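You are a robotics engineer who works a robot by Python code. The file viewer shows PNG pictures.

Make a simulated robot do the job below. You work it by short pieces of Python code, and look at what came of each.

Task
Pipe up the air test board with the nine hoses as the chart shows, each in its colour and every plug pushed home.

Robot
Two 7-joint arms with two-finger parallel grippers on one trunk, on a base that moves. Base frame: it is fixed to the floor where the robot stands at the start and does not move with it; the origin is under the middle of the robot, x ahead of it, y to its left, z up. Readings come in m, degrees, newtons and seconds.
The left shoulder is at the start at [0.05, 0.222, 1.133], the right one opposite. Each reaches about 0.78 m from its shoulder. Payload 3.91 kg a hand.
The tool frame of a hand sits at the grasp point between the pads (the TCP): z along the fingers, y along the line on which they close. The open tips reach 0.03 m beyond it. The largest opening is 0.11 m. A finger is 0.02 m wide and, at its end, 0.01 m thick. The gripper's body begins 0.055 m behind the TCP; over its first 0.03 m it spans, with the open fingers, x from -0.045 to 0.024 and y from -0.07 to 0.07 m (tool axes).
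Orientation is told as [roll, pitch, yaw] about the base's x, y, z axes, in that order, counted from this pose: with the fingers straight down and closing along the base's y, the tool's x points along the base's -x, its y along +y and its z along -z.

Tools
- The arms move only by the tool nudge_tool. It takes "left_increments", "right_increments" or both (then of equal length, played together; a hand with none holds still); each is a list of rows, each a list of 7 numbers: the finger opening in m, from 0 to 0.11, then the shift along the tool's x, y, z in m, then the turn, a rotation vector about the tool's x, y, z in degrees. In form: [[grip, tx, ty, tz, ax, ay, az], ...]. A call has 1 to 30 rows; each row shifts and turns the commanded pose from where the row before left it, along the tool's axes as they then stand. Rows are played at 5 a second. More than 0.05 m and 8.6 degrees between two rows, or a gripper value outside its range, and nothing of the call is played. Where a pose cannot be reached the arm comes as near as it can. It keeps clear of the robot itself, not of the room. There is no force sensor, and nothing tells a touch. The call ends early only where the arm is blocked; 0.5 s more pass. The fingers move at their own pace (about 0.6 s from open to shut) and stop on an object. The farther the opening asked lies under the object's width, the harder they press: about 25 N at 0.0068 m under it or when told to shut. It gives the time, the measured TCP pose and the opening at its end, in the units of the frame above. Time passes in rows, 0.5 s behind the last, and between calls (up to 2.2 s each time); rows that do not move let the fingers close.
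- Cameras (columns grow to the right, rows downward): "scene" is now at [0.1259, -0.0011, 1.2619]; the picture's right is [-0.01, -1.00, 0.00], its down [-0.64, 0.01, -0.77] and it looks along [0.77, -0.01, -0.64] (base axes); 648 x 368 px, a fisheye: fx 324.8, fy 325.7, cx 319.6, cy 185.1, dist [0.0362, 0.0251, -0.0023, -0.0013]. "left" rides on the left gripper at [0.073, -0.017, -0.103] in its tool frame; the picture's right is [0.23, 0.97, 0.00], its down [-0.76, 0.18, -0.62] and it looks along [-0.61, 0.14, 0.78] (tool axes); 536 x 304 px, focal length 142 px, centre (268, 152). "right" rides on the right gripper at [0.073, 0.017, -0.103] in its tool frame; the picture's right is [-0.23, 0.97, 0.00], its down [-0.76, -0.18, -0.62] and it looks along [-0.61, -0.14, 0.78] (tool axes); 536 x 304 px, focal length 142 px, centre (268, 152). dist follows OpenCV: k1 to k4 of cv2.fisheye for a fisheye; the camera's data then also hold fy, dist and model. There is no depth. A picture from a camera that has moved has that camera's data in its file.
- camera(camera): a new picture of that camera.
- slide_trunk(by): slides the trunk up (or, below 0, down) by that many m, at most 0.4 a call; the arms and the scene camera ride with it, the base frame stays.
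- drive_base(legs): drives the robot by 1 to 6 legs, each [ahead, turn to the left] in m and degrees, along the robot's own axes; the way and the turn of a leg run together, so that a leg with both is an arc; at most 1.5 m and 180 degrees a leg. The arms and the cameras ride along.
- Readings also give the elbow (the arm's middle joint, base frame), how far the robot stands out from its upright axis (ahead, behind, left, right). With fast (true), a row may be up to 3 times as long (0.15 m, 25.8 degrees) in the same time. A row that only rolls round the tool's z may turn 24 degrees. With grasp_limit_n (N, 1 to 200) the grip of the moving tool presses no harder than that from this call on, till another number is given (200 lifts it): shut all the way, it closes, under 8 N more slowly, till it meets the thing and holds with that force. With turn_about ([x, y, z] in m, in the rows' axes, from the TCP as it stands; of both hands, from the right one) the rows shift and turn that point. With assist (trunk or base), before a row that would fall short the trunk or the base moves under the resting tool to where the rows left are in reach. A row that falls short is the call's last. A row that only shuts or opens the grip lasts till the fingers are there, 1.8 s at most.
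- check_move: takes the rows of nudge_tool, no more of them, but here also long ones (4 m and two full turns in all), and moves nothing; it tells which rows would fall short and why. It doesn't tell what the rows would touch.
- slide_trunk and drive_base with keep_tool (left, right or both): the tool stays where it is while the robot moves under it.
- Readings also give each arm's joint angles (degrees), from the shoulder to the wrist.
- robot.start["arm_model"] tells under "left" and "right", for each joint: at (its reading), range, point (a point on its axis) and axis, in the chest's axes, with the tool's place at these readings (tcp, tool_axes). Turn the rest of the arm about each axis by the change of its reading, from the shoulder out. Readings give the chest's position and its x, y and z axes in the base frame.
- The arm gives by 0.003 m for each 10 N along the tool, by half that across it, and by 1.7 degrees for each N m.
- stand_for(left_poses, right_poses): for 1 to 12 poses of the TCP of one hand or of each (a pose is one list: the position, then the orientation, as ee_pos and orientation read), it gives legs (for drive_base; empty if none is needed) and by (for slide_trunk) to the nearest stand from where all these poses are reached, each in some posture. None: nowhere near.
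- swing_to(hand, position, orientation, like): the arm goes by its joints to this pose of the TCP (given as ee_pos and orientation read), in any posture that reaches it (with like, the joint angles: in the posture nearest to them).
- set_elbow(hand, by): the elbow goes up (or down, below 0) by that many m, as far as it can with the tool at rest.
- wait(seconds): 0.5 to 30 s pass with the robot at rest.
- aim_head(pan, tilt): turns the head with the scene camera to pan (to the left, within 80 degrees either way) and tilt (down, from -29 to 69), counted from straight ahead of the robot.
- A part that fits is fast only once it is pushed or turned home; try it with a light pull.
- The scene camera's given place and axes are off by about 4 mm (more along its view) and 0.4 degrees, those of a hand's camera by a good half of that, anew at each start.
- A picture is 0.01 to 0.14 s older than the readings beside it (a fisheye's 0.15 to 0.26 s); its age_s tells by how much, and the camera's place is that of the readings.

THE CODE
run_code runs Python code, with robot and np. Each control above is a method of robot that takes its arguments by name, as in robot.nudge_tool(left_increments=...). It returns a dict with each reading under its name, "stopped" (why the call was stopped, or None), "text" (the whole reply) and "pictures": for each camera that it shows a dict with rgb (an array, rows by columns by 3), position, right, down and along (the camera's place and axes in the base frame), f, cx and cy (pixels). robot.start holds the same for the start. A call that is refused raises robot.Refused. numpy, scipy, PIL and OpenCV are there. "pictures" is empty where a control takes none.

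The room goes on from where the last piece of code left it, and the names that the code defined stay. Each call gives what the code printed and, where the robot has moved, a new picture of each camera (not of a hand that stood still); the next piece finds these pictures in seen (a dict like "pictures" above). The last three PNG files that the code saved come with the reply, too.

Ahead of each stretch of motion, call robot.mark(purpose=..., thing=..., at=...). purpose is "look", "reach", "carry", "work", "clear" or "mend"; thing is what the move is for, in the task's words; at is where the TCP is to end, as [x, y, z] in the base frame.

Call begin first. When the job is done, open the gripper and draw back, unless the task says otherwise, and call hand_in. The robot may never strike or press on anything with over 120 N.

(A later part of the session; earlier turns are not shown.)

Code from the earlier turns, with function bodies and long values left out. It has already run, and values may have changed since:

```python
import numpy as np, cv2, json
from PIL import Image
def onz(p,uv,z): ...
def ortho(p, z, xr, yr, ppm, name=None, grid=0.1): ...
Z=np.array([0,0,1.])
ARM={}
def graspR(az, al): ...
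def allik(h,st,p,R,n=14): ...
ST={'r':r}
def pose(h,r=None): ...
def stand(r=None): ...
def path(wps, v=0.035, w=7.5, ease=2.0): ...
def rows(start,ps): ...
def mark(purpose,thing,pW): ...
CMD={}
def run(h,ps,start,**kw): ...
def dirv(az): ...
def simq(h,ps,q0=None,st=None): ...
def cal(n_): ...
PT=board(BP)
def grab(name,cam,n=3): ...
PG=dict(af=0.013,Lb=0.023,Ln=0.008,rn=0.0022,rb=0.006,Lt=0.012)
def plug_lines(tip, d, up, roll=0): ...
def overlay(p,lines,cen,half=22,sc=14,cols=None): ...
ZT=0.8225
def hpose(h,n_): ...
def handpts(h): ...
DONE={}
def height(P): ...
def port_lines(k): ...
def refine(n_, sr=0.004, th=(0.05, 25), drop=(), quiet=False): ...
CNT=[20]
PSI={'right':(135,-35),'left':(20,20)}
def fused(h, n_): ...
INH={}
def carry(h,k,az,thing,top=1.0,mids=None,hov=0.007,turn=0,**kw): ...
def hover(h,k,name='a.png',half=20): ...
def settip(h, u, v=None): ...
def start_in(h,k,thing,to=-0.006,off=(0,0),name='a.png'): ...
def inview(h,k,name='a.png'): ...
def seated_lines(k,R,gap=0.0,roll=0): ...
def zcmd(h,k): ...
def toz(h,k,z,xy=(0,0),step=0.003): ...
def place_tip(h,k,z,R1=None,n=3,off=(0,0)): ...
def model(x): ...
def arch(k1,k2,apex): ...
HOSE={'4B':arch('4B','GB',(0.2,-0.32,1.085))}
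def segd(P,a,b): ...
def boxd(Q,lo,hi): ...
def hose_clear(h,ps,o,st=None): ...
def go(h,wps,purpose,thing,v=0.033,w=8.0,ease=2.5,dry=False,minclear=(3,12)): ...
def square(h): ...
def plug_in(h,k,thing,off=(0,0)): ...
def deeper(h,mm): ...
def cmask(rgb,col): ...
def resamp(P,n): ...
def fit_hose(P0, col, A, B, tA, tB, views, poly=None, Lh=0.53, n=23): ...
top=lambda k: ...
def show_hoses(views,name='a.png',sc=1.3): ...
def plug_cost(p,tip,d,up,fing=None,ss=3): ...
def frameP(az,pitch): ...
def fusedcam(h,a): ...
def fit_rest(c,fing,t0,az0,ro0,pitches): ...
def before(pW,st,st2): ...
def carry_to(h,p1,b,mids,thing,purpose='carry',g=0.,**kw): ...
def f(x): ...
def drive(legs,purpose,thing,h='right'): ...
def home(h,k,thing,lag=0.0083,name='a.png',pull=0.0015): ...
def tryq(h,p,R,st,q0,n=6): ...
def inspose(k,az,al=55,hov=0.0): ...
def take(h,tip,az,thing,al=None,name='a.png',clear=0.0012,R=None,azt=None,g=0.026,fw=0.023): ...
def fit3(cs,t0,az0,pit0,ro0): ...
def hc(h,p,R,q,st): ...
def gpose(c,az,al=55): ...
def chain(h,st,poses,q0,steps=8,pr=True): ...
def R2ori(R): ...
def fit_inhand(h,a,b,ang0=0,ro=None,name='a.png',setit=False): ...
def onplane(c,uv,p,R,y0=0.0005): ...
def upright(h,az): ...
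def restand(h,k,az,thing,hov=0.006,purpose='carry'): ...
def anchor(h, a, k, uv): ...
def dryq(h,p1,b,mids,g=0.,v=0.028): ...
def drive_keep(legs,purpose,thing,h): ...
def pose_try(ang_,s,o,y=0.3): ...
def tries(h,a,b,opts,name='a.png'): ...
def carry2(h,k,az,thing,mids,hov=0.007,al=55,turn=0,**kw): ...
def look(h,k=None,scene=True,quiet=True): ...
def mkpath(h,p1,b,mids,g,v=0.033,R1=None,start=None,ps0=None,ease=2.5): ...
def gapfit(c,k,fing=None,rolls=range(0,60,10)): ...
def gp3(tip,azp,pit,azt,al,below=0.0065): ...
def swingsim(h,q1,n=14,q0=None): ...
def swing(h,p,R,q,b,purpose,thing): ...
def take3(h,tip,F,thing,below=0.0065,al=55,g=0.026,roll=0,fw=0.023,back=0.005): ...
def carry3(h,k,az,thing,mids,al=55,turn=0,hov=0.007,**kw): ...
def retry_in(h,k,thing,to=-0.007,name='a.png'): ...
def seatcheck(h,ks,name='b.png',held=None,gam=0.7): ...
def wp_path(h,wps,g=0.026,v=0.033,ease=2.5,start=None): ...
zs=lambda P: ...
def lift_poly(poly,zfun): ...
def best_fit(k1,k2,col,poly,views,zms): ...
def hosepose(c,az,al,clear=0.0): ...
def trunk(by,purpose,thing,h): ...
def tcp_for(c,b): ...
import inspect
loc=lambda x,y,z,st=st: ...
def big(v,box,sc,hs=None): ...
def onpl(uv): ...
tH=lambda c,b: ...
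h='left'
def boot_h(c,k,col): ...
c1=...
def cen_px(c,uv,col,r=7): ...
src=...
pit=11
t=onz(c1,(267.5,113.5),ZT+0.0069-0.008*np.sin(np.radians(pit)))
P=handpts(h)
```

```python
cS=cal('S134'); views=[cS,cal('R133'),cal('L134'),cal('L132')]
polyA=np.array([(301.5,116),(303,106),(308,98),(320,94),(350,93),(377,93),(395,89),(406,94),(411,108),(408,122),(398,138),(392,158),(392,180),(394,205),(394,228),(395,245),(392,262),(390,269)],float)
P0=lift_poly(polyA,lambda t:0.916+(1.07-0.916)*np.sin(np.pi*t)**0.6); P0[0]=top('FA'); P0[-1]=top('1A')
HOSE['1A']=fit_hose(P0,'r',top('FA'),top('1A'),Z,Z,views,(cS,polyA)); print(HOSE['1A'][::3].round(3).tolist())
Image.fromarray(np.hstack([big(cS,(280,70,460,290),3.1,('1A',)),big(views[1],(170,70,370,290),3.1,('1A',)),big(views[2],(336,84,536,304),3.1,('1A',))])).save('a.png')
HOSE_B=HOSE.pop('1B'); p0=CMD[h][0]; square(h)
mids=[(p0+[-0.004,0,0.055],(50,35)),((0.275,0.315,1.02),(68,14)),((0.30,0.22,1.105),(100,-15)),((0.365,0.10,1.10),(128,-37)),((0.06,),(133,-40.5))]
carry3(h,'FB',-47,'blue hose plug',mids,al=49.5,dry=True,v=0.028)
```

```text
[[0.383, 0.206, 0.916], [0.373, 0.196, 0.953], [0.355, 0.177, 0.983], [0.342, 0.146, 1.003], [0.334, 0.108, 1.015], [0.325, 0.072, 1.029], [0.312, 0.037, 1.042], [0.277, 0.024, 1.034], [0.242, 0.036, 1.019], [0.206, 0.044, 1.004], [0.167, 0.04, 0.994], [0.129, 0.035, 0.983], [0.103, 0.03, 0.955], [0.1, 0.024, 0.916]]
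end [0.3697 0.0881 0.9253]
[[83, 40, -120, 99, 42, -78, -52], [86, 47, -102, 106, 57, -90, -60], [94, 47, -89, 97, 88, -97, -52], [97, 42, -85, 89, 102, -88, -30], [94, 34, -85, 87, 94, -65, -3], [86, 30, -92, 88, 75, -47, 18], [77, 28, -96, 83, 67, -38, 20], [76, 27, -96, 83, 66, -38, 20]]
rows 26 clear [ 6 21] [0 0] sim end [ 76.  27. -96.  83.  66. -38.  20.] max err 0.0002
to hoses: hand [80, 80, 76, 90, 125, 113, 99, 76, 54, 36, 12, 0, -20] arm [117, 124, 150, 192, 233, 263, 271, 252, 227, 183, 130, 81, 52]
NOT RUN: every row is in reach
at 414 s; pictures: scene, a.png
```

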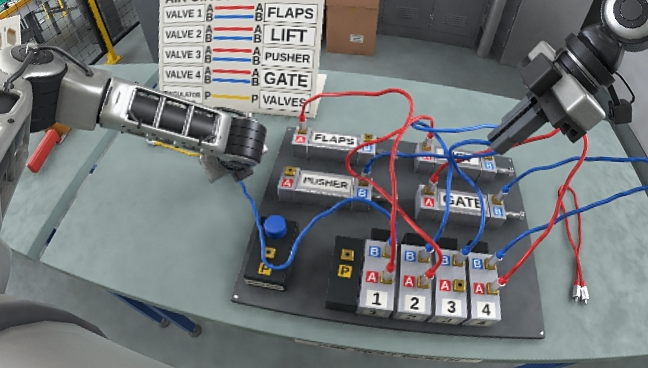

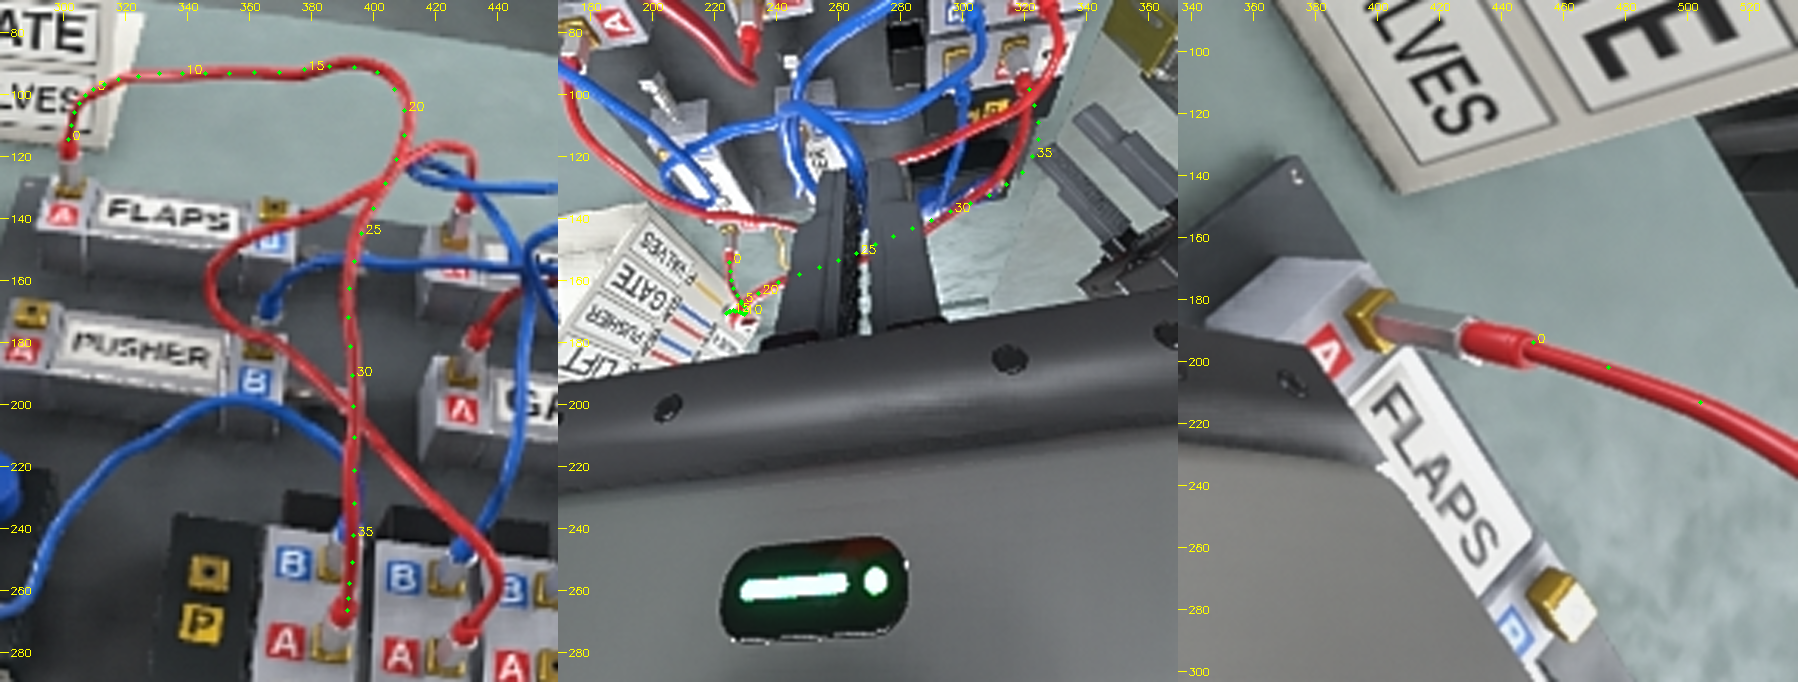

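```python
carry3(h,'FB',-47,'blue hose plug',mids,al=49.5,v=0.028,hov=0.008)
```

```text
end [0.3697 0.0881 0.9263]
rows 26 clear [ 6 21] [0 0] sim end [ 76.  27. -96.  83.  66. -38.  20.] max err 0.0002
to hoses: hand [80, 80, 76, 89, 125, 113, 99, 77, 54, 36, 12, 0, -20] arm [117, 124, 150, 192, 233, 263, 271, 252, 227, 184, 131, 82, 53]
>> left joints allow a turn about the tool's z of: [220.0, -210.0]
rows 26 err mm [ 0.3  1.9 -0.8] deg [ 0.14  0.34 -0.08]
left p [0.37   0.09   0.9255] z [ 0.437 -0.473 -0.765] x [-0.522  0.559 -0.644] w 0.0141 q [82.9, 26.5, -104.8, 82.6, 70.7, -32.9, 22.7] elb [0.132 0.404 1.166] t 419.3
marks ['lGA', 'hFB', 'lFB', 'lLA']
tip-hole mm [0.2 0.8 8.6] axis [-0.005  0.002 -1.   ] hole px resid [-0.26  0.25]
at 419 s; pictures: scene, left, a.png
```

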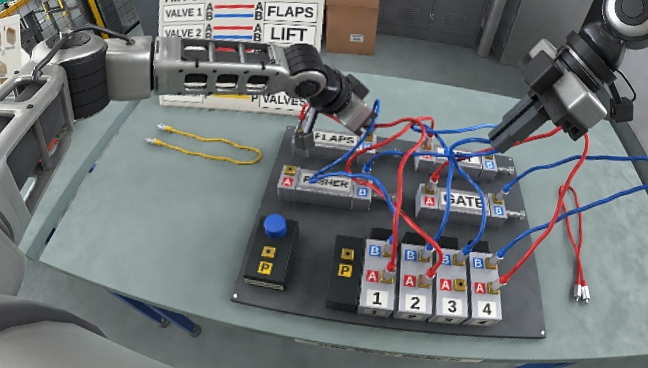

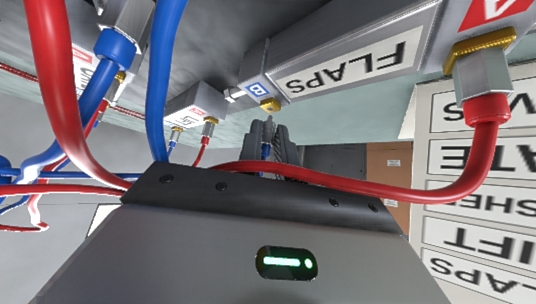

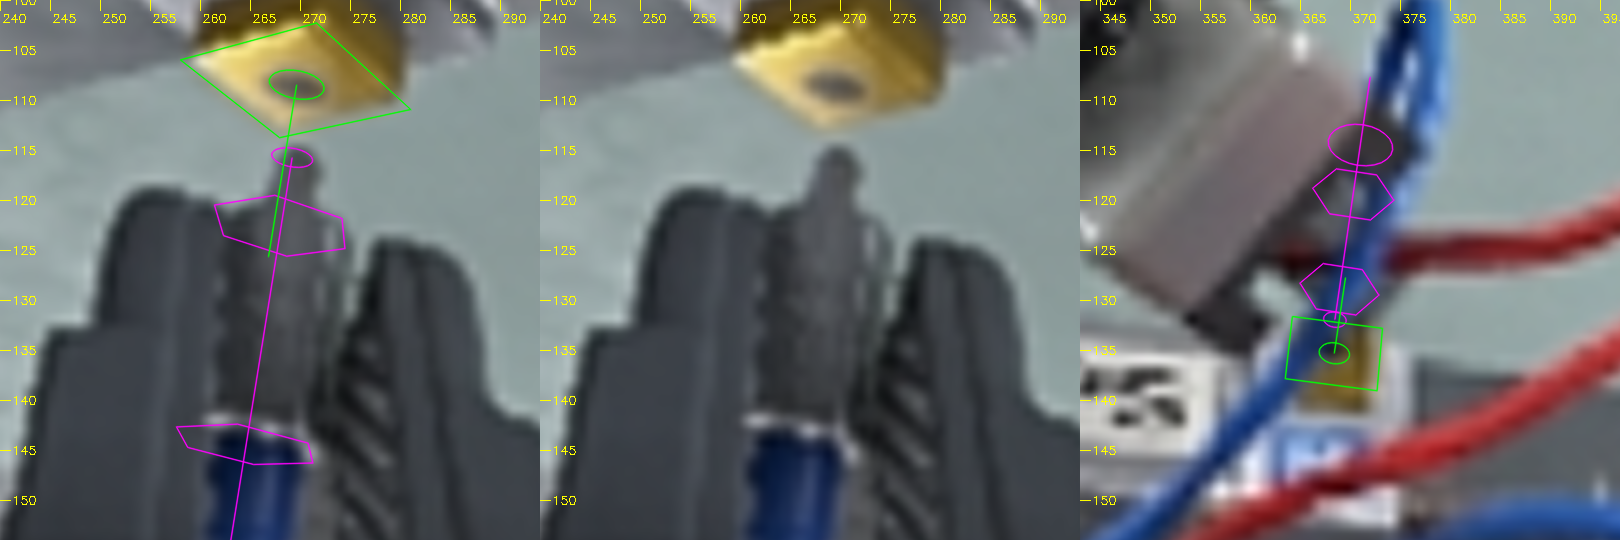

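```python
aL='L%d'%CNT[0]; c=cal(aL); p,R=hpose(h,aL); I=INH[h]
grab('Rx','right',10); refine('Rx',0.006,(0.09,15),drop=('hFB',),quiet=False); cr=cal('Rx')
L=plug_lines(p+R@I['tip'],R@I['d'],R@I['up'],-I['roll'])+port_lines('FB'); cols=[(255,0,255)]*5+[(0,255,0)]*3; cen=PT['hFB']+[0,0,0.02]
def seatL(c,k,ro=0):
    up=c['position']-PT['h'+k]; up[2]=0; up/=np.linalg.norm(up); return plug_lines(PT['h'+k]+[0,0,-PG['Ln']],-Z,up,-ro)[1:4]+port_lines(k)[:1]
Image.fromarray(np.hstack([overlay(cr,L,cen,18,13,cols),overlay(cr,[],cen,18,13),overlay(c,seatL(c,'FA'),PT['hFA']+[0,0,0.015],58.5,4)[:468,:468],overlay(c,seatL(c,'PB'),PT['hPB']+[0,0,0.022],58.5,4)[:468,:468]])).save('a.png')
print(fused(h,aL)[2])
```

```text
Rx [-0.3 -0.2  1.5] [ 0.02 -0.04 -0.01] {'l1B': [-2.1, -0.0], 'l2A': [1.2, -0.6], 'h3A': [-0.2, 0.1], 'l3A': [0.0, 0.1], 'lGA': [0.1, 0.1], 'lFA': [0.1, -0.1], 'lLA': [0.1, -0.0], 'hRP': [0.2, -0.5], 'lRP': [-0.4, -0.0], 'lVP': [-0.3, 1.0]}
[[ 0.1 -1.1  1.5]
 [-0.1 -1.3  0.5]]
at 419 s; pictures: a.png
```

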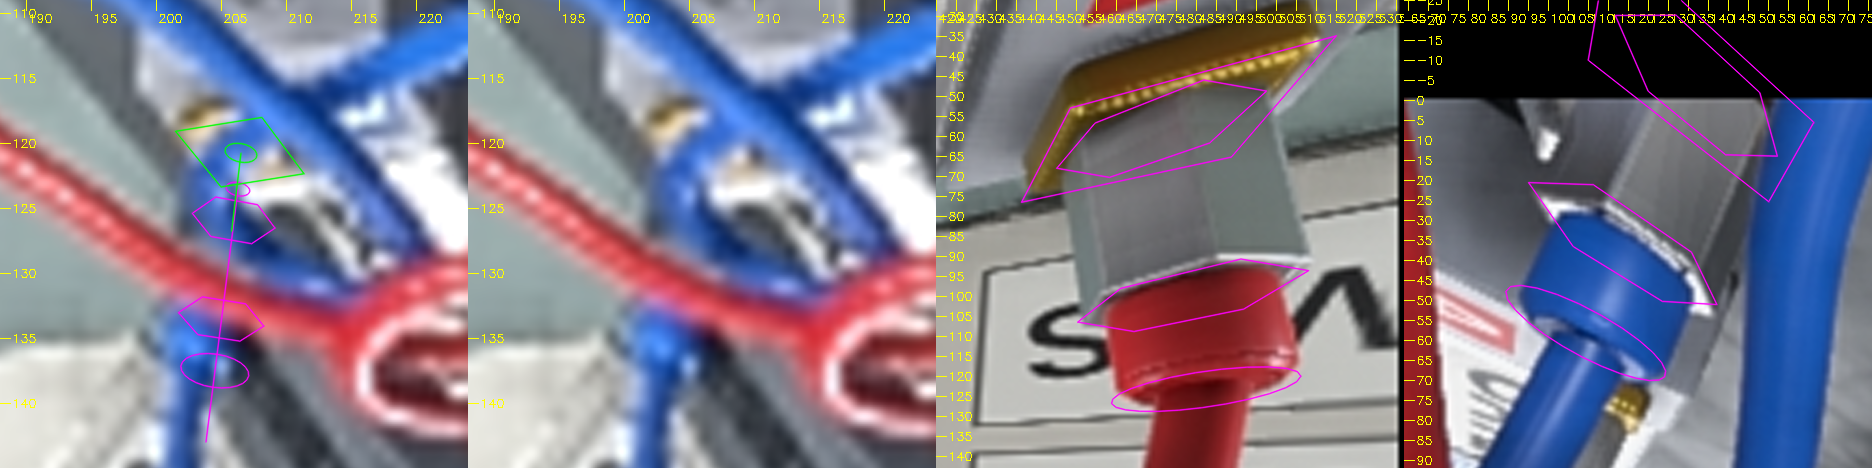

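```python
deeper(h,2.0); e=start_in(h,'FB','blue hose',to=-0.005)
```

```text
correct [ 1.6 -0.3  7.8]
>> left joints allow a turn about the tool's z of: [240.0, -210.0]
rows 6 err mm [ 0.5 -0.5  2.2] deg [-0.22 -0.4   0.02]
left p [0.369  0.0887 0.9165] z [ 0.443 -0.476 -0.759] x [-0.517  0.556 -0.651] w 0.0141 q [81.5, 26.4, -104.9, 82.3, 68.5, -31.8, 23.8] elb [0.13  0.402 1.16 ] t 420.7
tip-hole [ 0.  -1.  -1.6] lag [-0.2 -0.9  3.2]
at 421 s; pictures: scene, left, a.png
```

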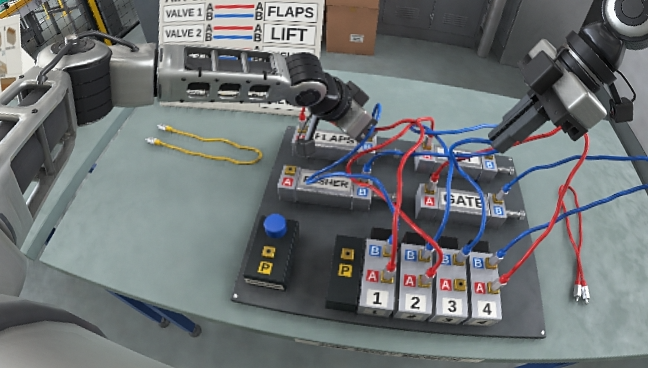

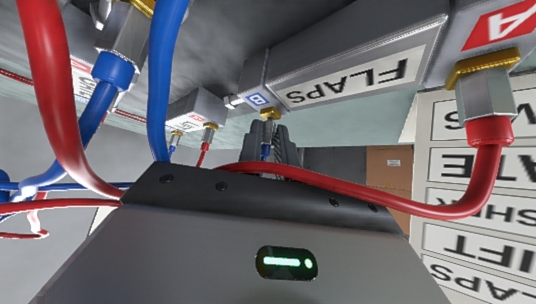

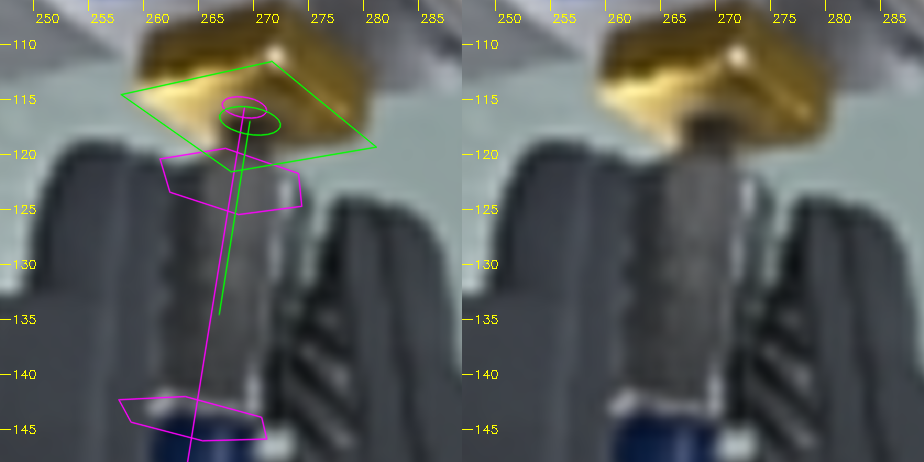

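```python
home(h,'FB','blue hose',lag=0.0088,name='a.png')
```

```text
>> left joints allow a turn about the tool's z of: [240.0, -210.0]
rows 9 err mm [ 0.1 -0.  -1.8] deg [-0.27 -0.35  0.06]
left p [0.3687 0.0891 0.911 ] z [ 0.443 -0.477 -0.759] x [-0.518  0.555 -0.651] w 0.0141 q [80.7, 26.3, -104.6, 81.9, 68.0, -31.5, 23.6] elb [0.132 0.4   1.153] t 422.7
tip-hole [-0.1 -0.5 -7.2] lag [-0.3 -0.3 -0.8]
at 423 s; pictures: scene, left, a.png
```

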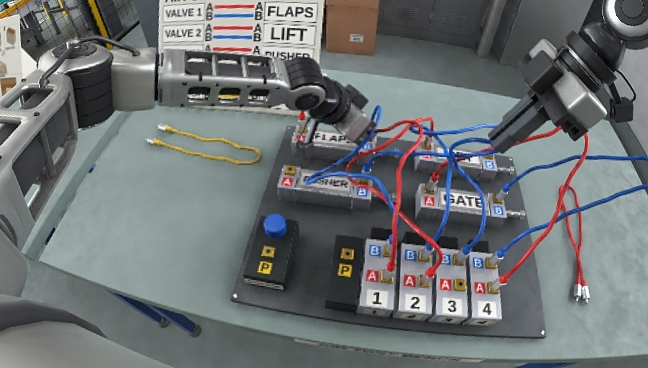

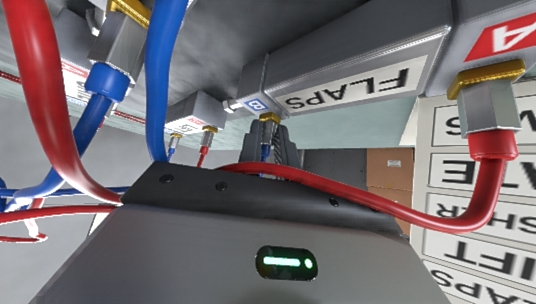

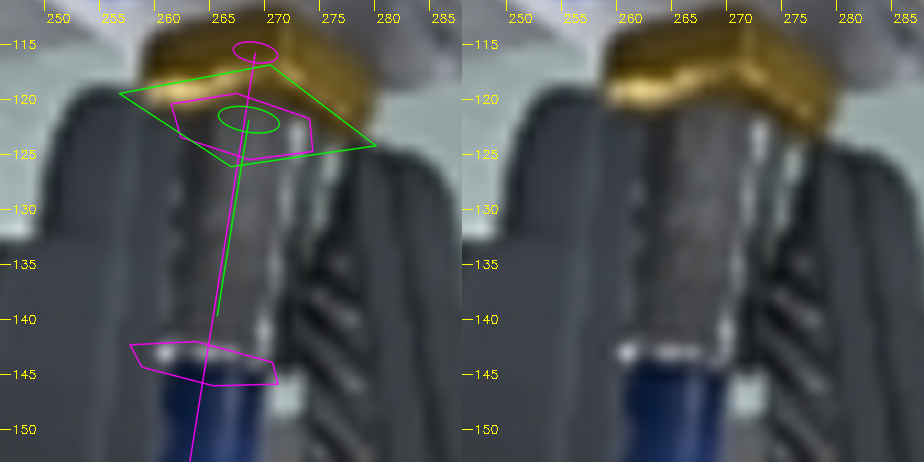

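```python
p,R=CMD[h]; e=p-0.05*R[:,2]+[0,0,0.07]; mark('clear','plug in port FLAPS B',e)
ps=[(p,R,0.026)]+[(p+(e-p)*t+[0,0,0.012*np.sin(np.pi*t)],R,0.026) for t in(0.07,0.24,0.5,0.76,0.93,1.0)]; DONE['FB']=True
tx=robot.check_move(left_increments=rows(CMD[h],ps))['text']; print(tx)
if 'every row' in tx:
    run(h,ps,(p,R)); a,b2=look(h); CMD[h]=fused(h,a)[:2]; a2,_=look('right',scene=False); cL=cal(a); cS=cal(b2); cR=cal(a2); print(a,b2,a2)
    Image.fromarray(big(cS,(260,60,648,330),4,())).save('a.png'); seatcheck(h,['FB','FA','PB'],'b.png')
```

```text
every row is in reach
>> left joints allow a turn about the tool's z of: [200.0, -160.0]
rows 7 err mm [ 0.6  0.7 -1.5] deg [-0.2  -0.28  0.16]
left p [0.3473 0.1136 1.0195] z [ 0.443 -0.475 -0.76 ] x [-0.52   0.555 -0.649] w 0.0262 q [92.3, 35.6, -101.6, 96.5, 75.2, -41.2, 24.0] elb [0.115 0.446 1.213] t 424.8
L139 S139 R140
FB roll 0 gap 2 [36.5 36.1 35.7 35.4 35.  34.8 34.6]
FA roll 40 gap 0 [23.7 23.5 23.4 23.5 23.6 23.8 24.1]
PB roll 0 gap 2 [29.3 28.  26.7 25.2 23.7 22.2 20.8]
3 marks
at 425 s; pictures: scene, left, a.png, b.png
```

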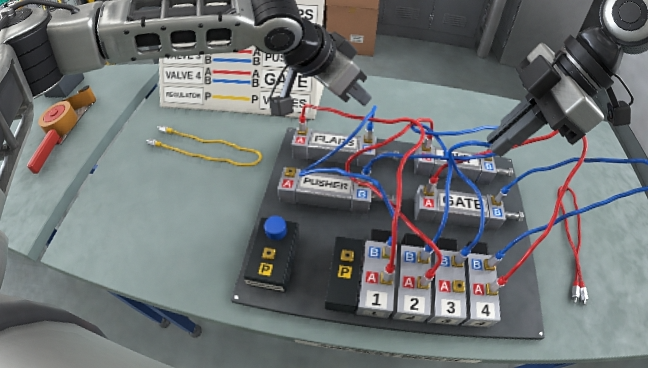

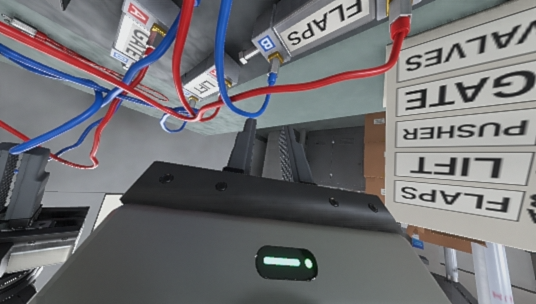

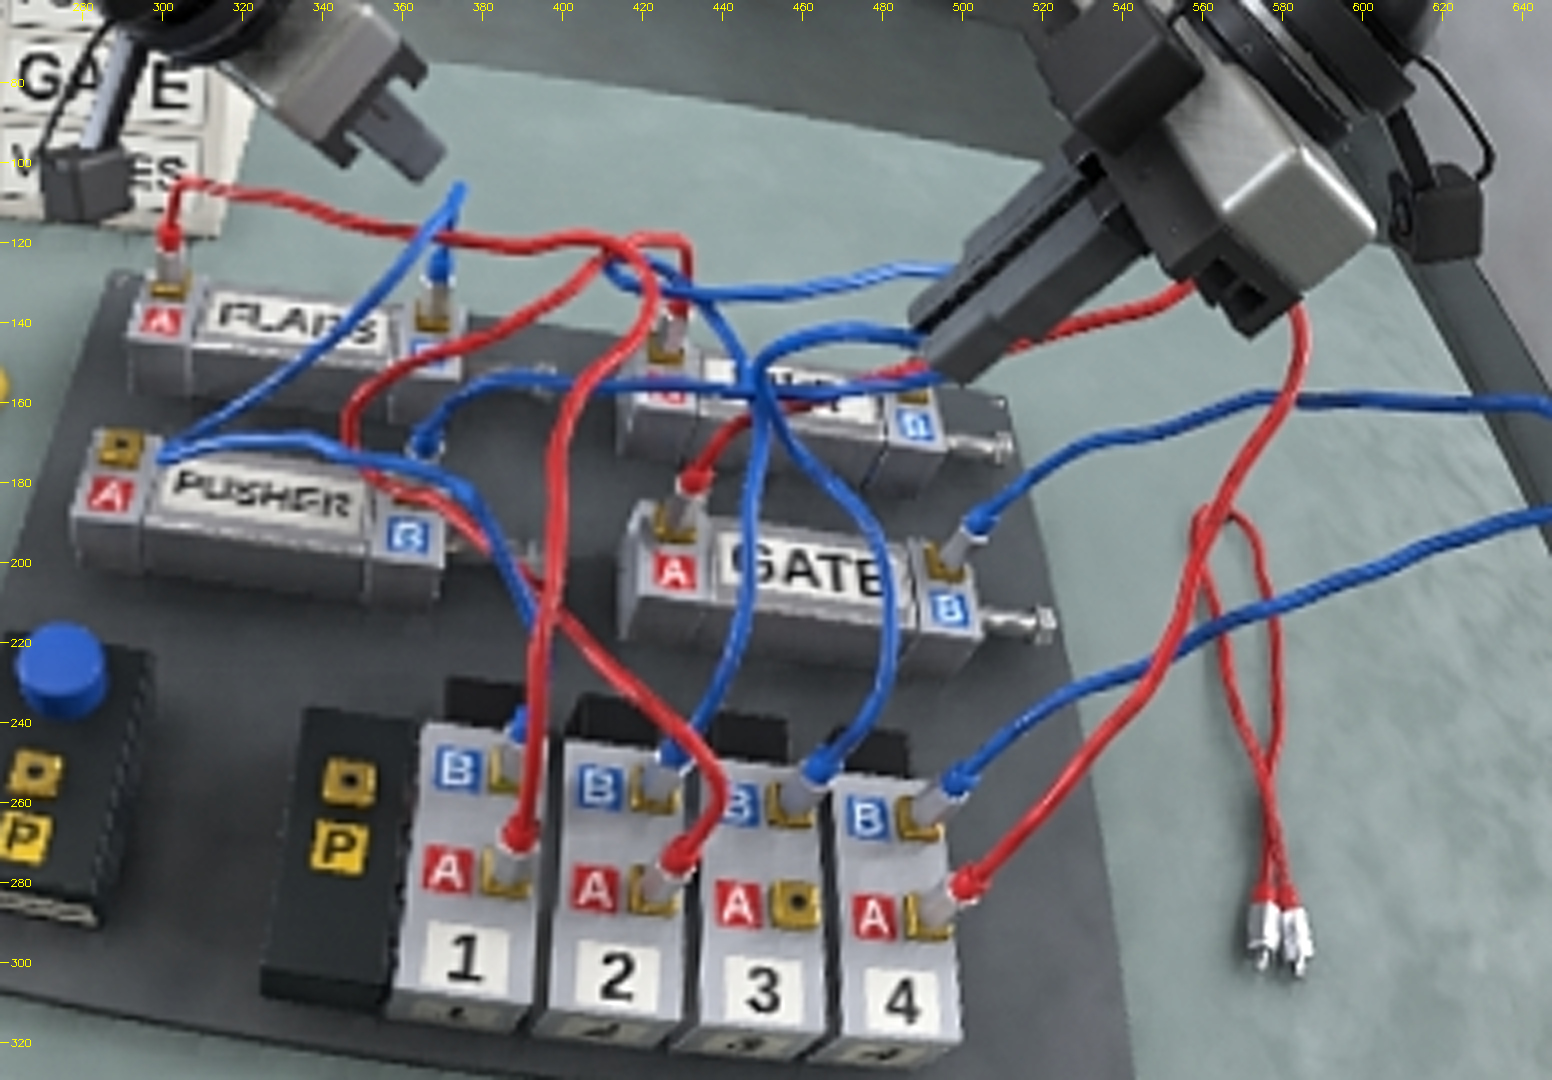

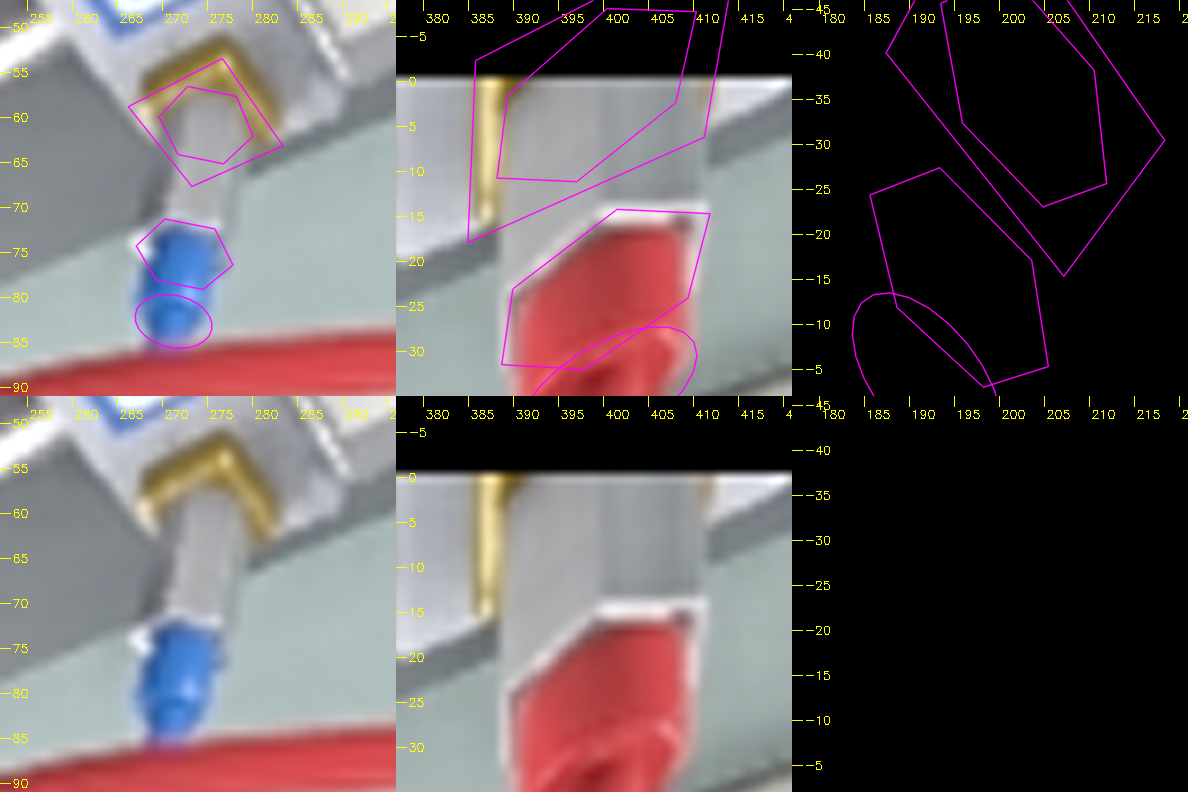

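```python
ortho(cS,ZT+0.003,(0.05,0.45),(-0.55,-0.2),2200,'a.png',grid=0.05)
for k in('4B','4A'): print(k,HOSE[k][::3].round(3).tolist())
Image.fromarray(big(cS,(420,60,648,330),3.5,('4B','4A'))).save('b.png'); print(stand(),ST['r']['right_joint angles'],ST['r']['trunk travel left (down, up)'])
```

```text
4B [[0.141, -0.144, 0.916], [0.145, -0.157, 0.954], [0.15, -0.18, 0.987], [0.157, -0.209, 1.014], [0.16, -0.241, 1.039], [0.163, -0.275, 1.061], [0.169, -0.308, 1.082], [0.202, -0.308, 1.092], [0.218, -0.276, 1.074], [0.231, -0.244, 1.053], [0.243, -0.217, 1.025], [0.255, -0.196, 0.992], [0.266, -0.183, 0.955], [0.272, -0.175, 0.916]]
4A [[0.099, -0.144, 0.916], [0.11, -0.155, 0.953], [0.129, -0.17, 0.986], [0.155, -0.185, 1.014], [0.184, -0.201, 1.037], [0.216, -0.218, 1.055], [0.254, -0.229, 1.066], [0.29, -0.217, 1.059], [0.302, -0.189, 1.034], [0.294, -0.155, 1.014], [0.279, -0.12, 1.0], [0.271, -0.083, 0.983], [0.271, -0.055, 0.954], [0.272, -0.043, 0.916]]
[-0.2013  0.0798 -2.2026  1.2077] [-57.7, 131.5, 56.1, 104.9, 129.7, -62.1, -57.0] [-0.448, 0.034]
at 425 s; pictures: a.png, b.png
```

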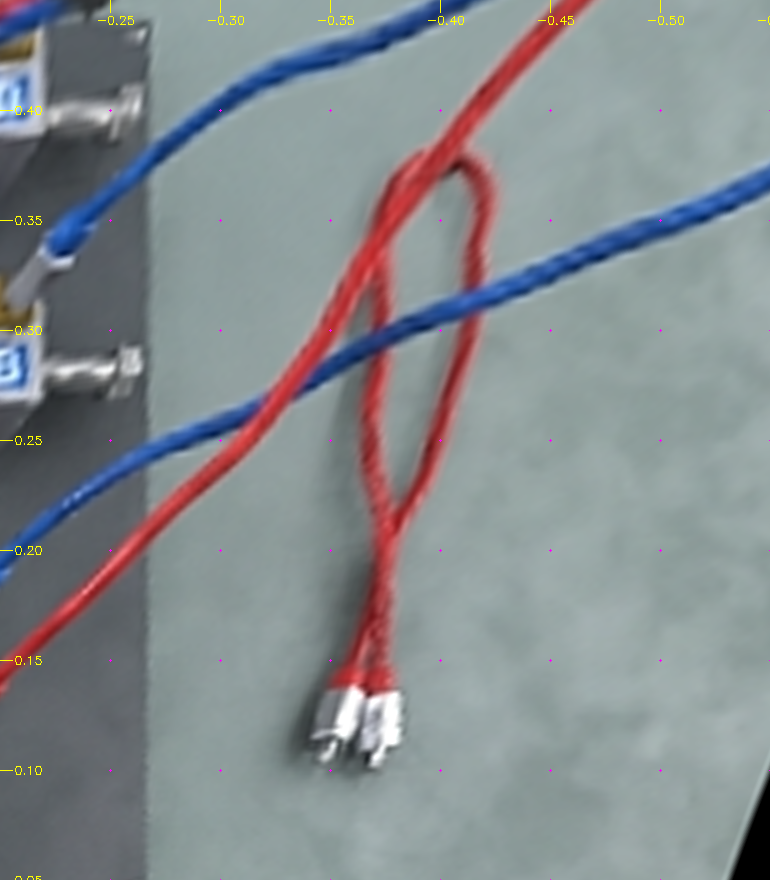

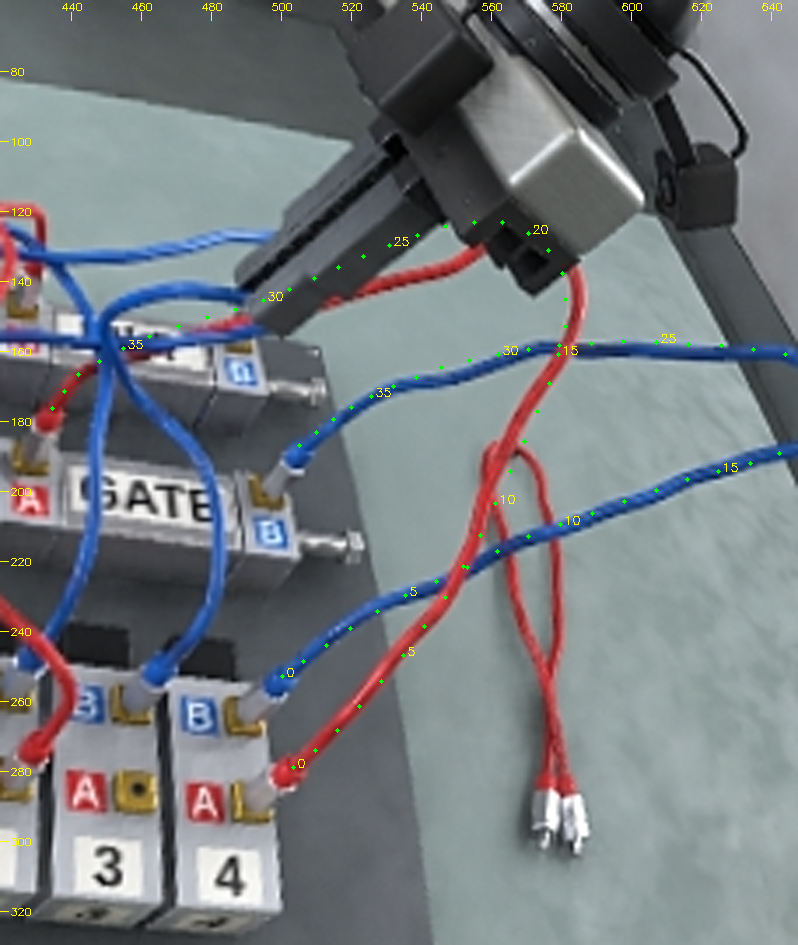

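```python
h='right'; st=stand(); qr=np.array(ST['r']['right_joint angles']); print(PSI,CMD[h][0])
cg=(0.358,-0.4225)
for az_,al_ in((10,40),(10,50),(0,35),(20,35)):
    print(az_,al_)
    seq=[('now',pose('right'),PSI['right']),('over',(np.array([0.30,-0.42,1.17]),graspR(-20,25)),(-20,25)),('grip',hosepose(cg,az_,al_,0.0005),(az_,al_)),('lift',(np.array([0.33,-0.46,1.18]),graspR(az_,65)),(az_,65)),
     ('high',(np.array([0.38,-0.25,1.40]),graspR(15,78)),(15,78)),('cross',(np.array([0.38,0.05,1.38]),graspR(35,78)),(35,78)),('cross2',(np.array([0.33,0.32,1.33]),graspR(55,78)),(55,78)),('hang',(np.array([0.32,0.36,1.14]),graspR(55,72)),(55,72))]
    chain('right',st,seq,qr)
```

```text
{'right': (-85, -25), 'left': (133, -40.5)} [ 0.2157 -0.0934  1.0801]
10 40
   now [-55, 133, 52, 105, 132, -60, -58] e 0.0 hand 15 arm 151 elb [ 0.01 -0.36  1.32]
   over [-27, 130, 16, 79, 118, -58, -157] e 0.1 hand 127 arm 219 elb [-0.06 -0.37  1.37]
   grip [-63, 127, 9, 71, 74, 8, -139] e 142.9 hand 116 arm 90 elb [ 0.   -0.39  1.27]
   lift [-20, 124, -9, 80, 26, 25, -87] e 0.0 hand 123 arm 200 elb [-0.1  -0.4   1.35]
   high [-15, 143, 15, 86, 1, 12, -40] e 0.0 hand 290 arm 302 elb [-0.09 -0.32  1.44]
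   cross [-63, 144, 99, 92, -110, 40, 39] e 33.8 hand 305 arm 210 elb [ 0.06 -0.31  1.33]
   cross2 [-63, 144, 85, 112, -121, 16, 57] e 215.6 hand 299 arm 205 elb [ 0.06 -0.31  1.32]
   hang [-63, 144, 66, 115, -161, 5, 92] e 272.2 hand 151 arm 173 elb [ 0.06 -0.31  1.31]
10 50
   now [-55, 133, 52, 105, 132, -60, -58] e 0.0 hand 15 arm 151 elb [ 0.01 -0.36  1.32]
   over [-27, 130, 16, 79, 118, -58, -157] e 0.1 hand 127 arm 219 elb [-0.06 -0.37  1.37]
   grip [-63, 118, 14, 74, 85, 13, -161] e 146.4 hand 130 arm 109 elb [-0.03 -0.41  1.26]
   lift [-21, 127, -13, 80, 36, 27, -94] e 0.1 hand 123 arm 200 elb [-0.09 -0.39  1.36]
   high [-15, 143, 15, 86, 1, 12, -40] e 0.0 hand 290 arm 302 elb [-0.09 -0.32  1.44]
   cross [-63, 144, 99, 92, -110, 40, 39] e 33.8 hand 305 arm 210 elb [ 0.06 -0.31  1.33]
   cross2 [-63, 144, 85, 112, -121, 16, 57] e 215.6 hand 299 arm 205 elb [ 0.06 -0.31  1.32]
   hang [-63, 144, 66, 115, -161, 5, 92] e 272.2 hand 151 arm 173 elb [ 0.06 -0.31  1.31]
0 35
   now [-55, 133, 52, 105, 132, -60, -58] e 0.0 hand 15 arm 151 elb [ 0.01 -0.36  1.32]
   over [-27, 130, 16, 79, 118, -58, -157] e 0.1 hand 127 arm 219 elb [-0.06 -0.37  1.37]
   grip [-63, 124, 15, 77, 109, -8, -169] e 99.0 hand 96 arm 67 elb [-0.01 -0.39  1.27]
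   lift [-20, 101, 19, 91, 90, -24, -169] e 14.3 hand 117 arm 169 elb [-0.13 -0.44  1.26]
   high [-49, 120, 78, 86, 91, -38, -163] e 0.2 hand 290 arm 258 elb [-0.04 -0.4   1.31]
   cross [-63, 144, 99, 92, 70, -40, -140] e 34.0 hand 305 arm 210 elb [ 0.06 -0.31  1.33]
   cross2 [-63, 144, 86, 113, 58, -18, -122] e 215.7 hand 299 arm 206 elb [ 0.06 -0.31  1.32]
   hang [-63, 144, 72, 126, 26, -24, -93] e 271.0 hand 151 arm 200 elb [ 0.06 -0.31  1.32]
20 35
   now [-55, 133, 52, 105, 132, -60, -58] e 0.0 hand 15 arm 151 elb [ 0.01 -0.36  1.32]
   over [-27, 130, 16, 79, 118, -58, -157] e 0.1 hand 127 arm 219 elb [-0.06 -0.37  1.37]
   grip [-63, 137, -4, 75, 57, 20, -116] e 88.9 hand 130 arm 67 elb [ 0.04 -0.35  1.29]
   lift [-27, 124, -8, 71, 29, 40, -92] e 0.0 hand 131 arm 220 elb [-0.08 -0.4   1.35]
   high [-14, 144, 14, 86, 4, 12, -43] e 0.1 hand 290 arm 302 elb [-0.09 -0.32  1.44]
   cross [-63, 144, 99, 92, -110, 40, 39] e 33.8 hand 305 arm 210 elb [ 0.06 -0.31  1.33]
   cross2 [-63, 144, 85, 112, -121, 16, 57] e 215.6 hand 299 arm 205 elb [ 0.06 -0.31  1.32]
   hang [-63, 144, 66, 114, -153, 4, 83] e 271.1 hand 151 arm 174 elb [ 0.06 -0.31  1.31]
at 425 s; pictures: none, as the robot has not moved
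```

```python
print(ARM['right']['rng'].tolist(),ARM['right']['at'])
def sols(h,p,R,st,n=40,step=4):
    S=sorted(allik(h,st,p,R,n),key=lambda x:x[1])
    for q,ez in S[::max(1,len(S)//9)]: print('   ',q.round(0).astype(int).tolist(),hc(h,p,R,q,st)[:2],hc(h,p,R,q,st)[2].round(2))
print('grip'); sols('right',*hosepose(cg,10,40,0.0005),st)
print('hang'); sols('right',np.array([0.32,0.36,1.14]),graspR(55,72),st)
print('cross'); sols('right',np.array([0.38,0.05,1.38]),graspR(35,78),st)
```

```text
[[-66.0, 170.0], [-23.0, 147.0], [-147.0, 147.0], [2.0, 144.0], [-164.0, 164.0], [-115.0, 115.0], [-172.0, 172.0]] [110.58  26.66 -64.9  117.21 -56.11 109.5  -79.1 ]
grip
    [33, 21, 29, 57, -149, 70, -52] (116, 69) [-0.   -0.27  0.99]
    [38, 55, -43, 57, -94, 39, -30] (116, 90) [-0.05 -0.38  1.07]
    [44, 58, -55, 57, -87, 35, -30] (116, 89) [-0.04 -0.39  1.09]
    [47, 59, -62, 57, -83, 33, -30] (116, 89) [-0.04 -0.39  1.1 ]
    [57, 61, -81, 57, -70, 28, -33] (116, 86) [-0.03 -0.4   1.12]
    [62, 61, -90, 57, -64, 25, -35] (116, 84) [-0.03 -0.4   1.13]
    [65, 61, -95, 57, -60, 24, -36] (116, 83) [-0.02 -0.4   1.14]
    [69, 60, -101, 57, -54, 23, -39] (116, 82) [-0.02 -0.4   1.14]
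    [73, 60, -110, 57, -46, 21, -43] (116, 79) [-0.01 -0.4   1.15]
    [85, 56, -134, 57, -12, 17, -64] (116, 71) [ 0.01 -0.39  1.18]
hang
    [67, -20, -60, 64, -148, 41, 19] (151, 86) [ 0.1  -0.04  1.11]
    [75, -16, -72, 64, -144, 36, 31] (151, 93) [ 0.12 -0.05  1.14]
    [79, -15, -77, 64, -142, 33, 37] (151, 103) [ 0.12 -0.06  1.16]
    [80, -15, -79, 64, 39, -32, -141] (151, 107) [ 0.12 -0.06  1.16]
    [84, -14, -84, 64, -140, 30, 44] (151, 118) [ 0.13 -0.06  1.18]
    [87, -14, -88, 64, -140, 28, 49] (151, 129) [ 0.13 -0.06  1.19]
    [91, -14, -93, 64, 40, -26, -125] (151, 144) [ 0.13 -0.06  1.21]
    [98, -15, -103, 64, 39, -21, -110] (151, 173) [ 0.12 -0.06  1.24]
    [111, -20, -120, 64, 23, -14, -71] (151, 194) [ 0.1  -0.04  1.29]
    [111, -20, -120, 64, 23, -14, -71] (151, 194) [ 0.1  -0.04  1.29]
    [111, -20, -120, 64, 23, -14, -71] (151, 194) [ 0.1  -0.04  1.29]
cross
    [76, -7, -12, 88, -151, 83, 1] (305, 97) [ 0.13 -0.12  1.15]
    [82, 9, -30, 88, -137, 72, 15] (305, 95) [ 0.13 -0.19  1.18]
    [86, 15, -40, 88, -130, 66, 21] (305, 100) [ 0.13 -0.22  1.2 ]
    [93, 22, -52, 88, -123, 59, 27] (305, 117) [ 0.12 -0.25  1.24]
    [97, 24, -58, 88, -120, 55, 30] (305, 131) [ 0.11 -0.26  1.25]
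    [109, 29, -76, 88, -113, 44, 37] (305, 177) [ 0.09 -0.28  1.3 ]
    [118, 30, -89, 88, -108, 36, 42] (305, 215) [ 0.07 -0.28  1.34]
    [150, 17, -138, 88, -77, 3, 46] (305, 310) [-0.01 -0.22  1.45]
    [152, 14, -142, 88, 17, 1, -45] (305, 310) [-0.01 -0.21  1.46]
    [153, 14, -143, 88, 51, 1, -78] (305, 310) [-0.01 -0.21  1.46]
at 425 s; pictures: none, as the robot has not moved
```

```python
HOSE['1B']=resamp(np.array([top('1B'),(0.155,0.035,0.95),(0.18,0.07,0.96),(0.2,0.13,0.955),(0.225,0.185,0.94),(0.26,0.17,0.95),(0.31,0.11,0.975),(0.36,0.075,0.975),(0.38,0.073,0.945),top('FB')]),40)[0]
HOSE['1A']=resamp(np.array([top('FA'),(0.378,0.2,0.945),(0.36,0.15,0.955),(0.345,0.09,0.965),(0.33,0.03,0.985),(0.28,0.015,0.99),(0.23,0.035,0.99),(0.17,0.04,0.985),(0.11,0.03,0.955),top('1A')]),40)[0]
pE=np.array([0.245,-0.15,1.17]); RE=graspR(-80,-22); qE,e=tryq(h,pE,RE,st,qr); print(qE.round(0),e)
for pT,b,q0 in [((0.34,-0.44,1.02),(10,40),[65,66,-85,80,-55,25,-40]),((0.36,-0.44,1.15),(10,45),[75,70,-80,85,-55,25,-40]),((0.36,-0.44,1.15),(10,25),[75,70,-80,85,-55,25,-40])]:
    qT,e=tryq(h,np.array(pT),graspR(*b),st,q0); print('target',qT.round(0),e); swingsim(h,qT,q0=qE)
```

```text
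[-49. 133.  56.  89. 138. -81. -70.] 6.420314578444456e-07
target [ 88.  73. -95.  72. -76.  44. -19.] 1.1585964648736406e-05
[[0.24, -0.15, 1.17], [0.31, -0.37, 1.22], [0.29, -0.55, 1.28], [0.26, -0.63, 1.28], [0.28, -0.61, 1.23], [0.32, -0.53, 1.14], [0.34, -0.45, 1.05]]
clear [168 205]
[(106, 213), (86, 226), (132, 238), (164, 251), (210, 261), (239, 266), (259, 263), (249, 254), (232, 237), (197, 214), (148, 187), (106, 159), (82, 135), (76, 118)]
target [100.  70. -89.  68. -79.  58. -17.] 2.379295250625249e-05
[[0.24, -0.15, 1.17], [0.32, -0.37, 1.24], [0.29, -0.55, 1.33], [0.25, -0.62, 1.35], [0.28, -0.6, 1.31], [0.33, -0.51, 1.24], [0.36, -0.44, 1.17]]
clear [258 293]
[(106, 213), (98, 233), (153, 254), (194, 274), (241, 288), (270, 295), (288, 294), (282, 284), (265, 267), (242, 244), (201, 219), (158, 197), (129, 183), (121, 181)]
target [105.  56. -93.  48. -82.  80. -20.] 0.00016413359329376688
[[0.24, -0.15, 1.17], [0.33, -0.39, 1.26], [0.28, -0.6, 1.34], [0.25, -0.67, 1.33], [0.3, -0.61, 1.27], [0.37, -0.48, 1.19], [0.38, -0.42, 1.14]]
clear [258 285]
[(106, 213), (109, 235), (165, 260), (220, 282), (263, 297), (293, 302), (300, 296), (285, 279), (263, 253), (227, 222), (181, 192), (146, 170), (131, 165), (139, 180)]
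at 425 s; pictures: none, as the robot has not moved
```

```python
p0,R0_=CMD[h]; gP,gR=hosepose(cg,10,40,0.0005); pre=gP-0.03*gR[:,2]+[0,0,0.02]
W=[((0.245,-0.105,1.055),(-85,-25)),((0.25,-0.135,1.125),(-83,-24)),((0.30,-0.27,1.19),(-60,0)),((0.34,-0.41,1.13),(-20,25)),((0.335,-0.435,0.99),(5,37)),(pre,gR)]
ps=wp_path(h,W,g=0.03,v=0.045)
r=robot.check_move(right_increments=rows(CMD[h],ps if len(ps)<=30 else ps[::-2][::-1])); print(r['text'],[k for k in r])
```

```text
right rows 22 clear [43 86] [[-56, 133, 52, 104, 132, -60, -59], [-43, 140, 40, 85, 146, -76, -82], [-43, 144, 36, 68, 130, -86, -112], [-40, 141, 19, 69, 128, -62, -147], [-63, 112, 54, 78, 95, -49, -169], [-63, 129, 5, 76, 45, 14, -105], [-63, 128, 6, 76, 51, 12, -112]] 0.0387
to hoses: hand [10, 33, 79, 84, 102, 122, 137, 115, 68, 77, 93] arm [144, 151, 209, 238, 243, 232, 211, 178, 122, 60, 73]
right hand would fall short: row 18, 19, 20 (row 18: joint 1, 7 at its end (1 is at the shoulder); short by 0.032 m and 6.0 degrees; another posture of the arm reaches the last pose; with assist the robot looks for a place from which the rows are in reach) ['stopped', 'text', 'right hand would fall short', 'pictures']
at 425 s; pictures: scene
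```

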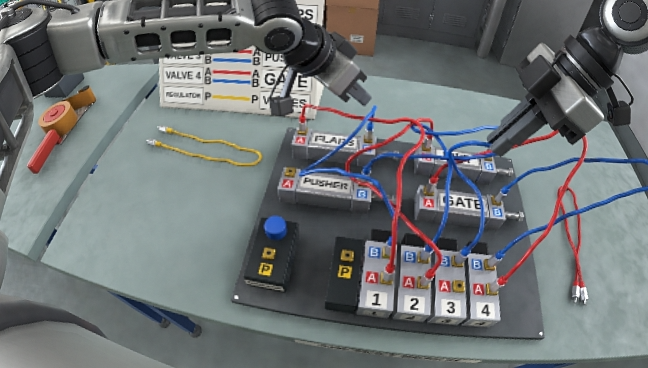

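```python
p0,R0_=CMD[h]; p1=np.array([0.248,-0.103,1.052])
ps=path([(p0,R0_,0.),(p1,R0_,0.)],v=0.018,ease=1.5)+[(p1,R0_,0.026)]
ps+=path([(p1,R0_,0.026),(p1-0.05*R0_[:,2]+[0,0,0.01],R0_,0.026),(np.array([0.265,-0.17,1.17]),graspR(-80,-20),0.026)],v=0.032,ease=2)
tx=robot.check_move(right_increments=rows(CMD[h],ps))['text']; print(tx); hose_clear(h,ps,simq(h,ps))
if 'every row' in tx:
    mark('clear','blue hose loop',ps[-1][0]); run(h,ps,CMD[h]); PSI[h]=(-80,-20)
    a,b2=look(h); cS=cal(b2); cR=cal(a); Image.fromarray(big(cS,(260,60,648,330),4,())).save('a.png')
```

```text
every row is in reach
to hoses: hand [12, 0, 0, 21, 77, 91] arm [147, 123, 119, 143, 190, 222]
>> right joints allow a turn about the tool's z of: [250.0, -100.0]
rows 12 err mm [0.4 1.7 3.9] deg [-0.23  0.15  0.32]
right p [ 0.2654 -0.1683  1.1739] z [-0.064  0.333 -0.941] x [ 0.167 -0.926 -0.339] w 0.0262 q [-50.6, 135.9, 56.2, 81.7, 136.5, -84.8, -74.0] elb [ 0.014 -0.345  1.338] t 427.7
at 428 s; pictures: scene, right, a.png
```

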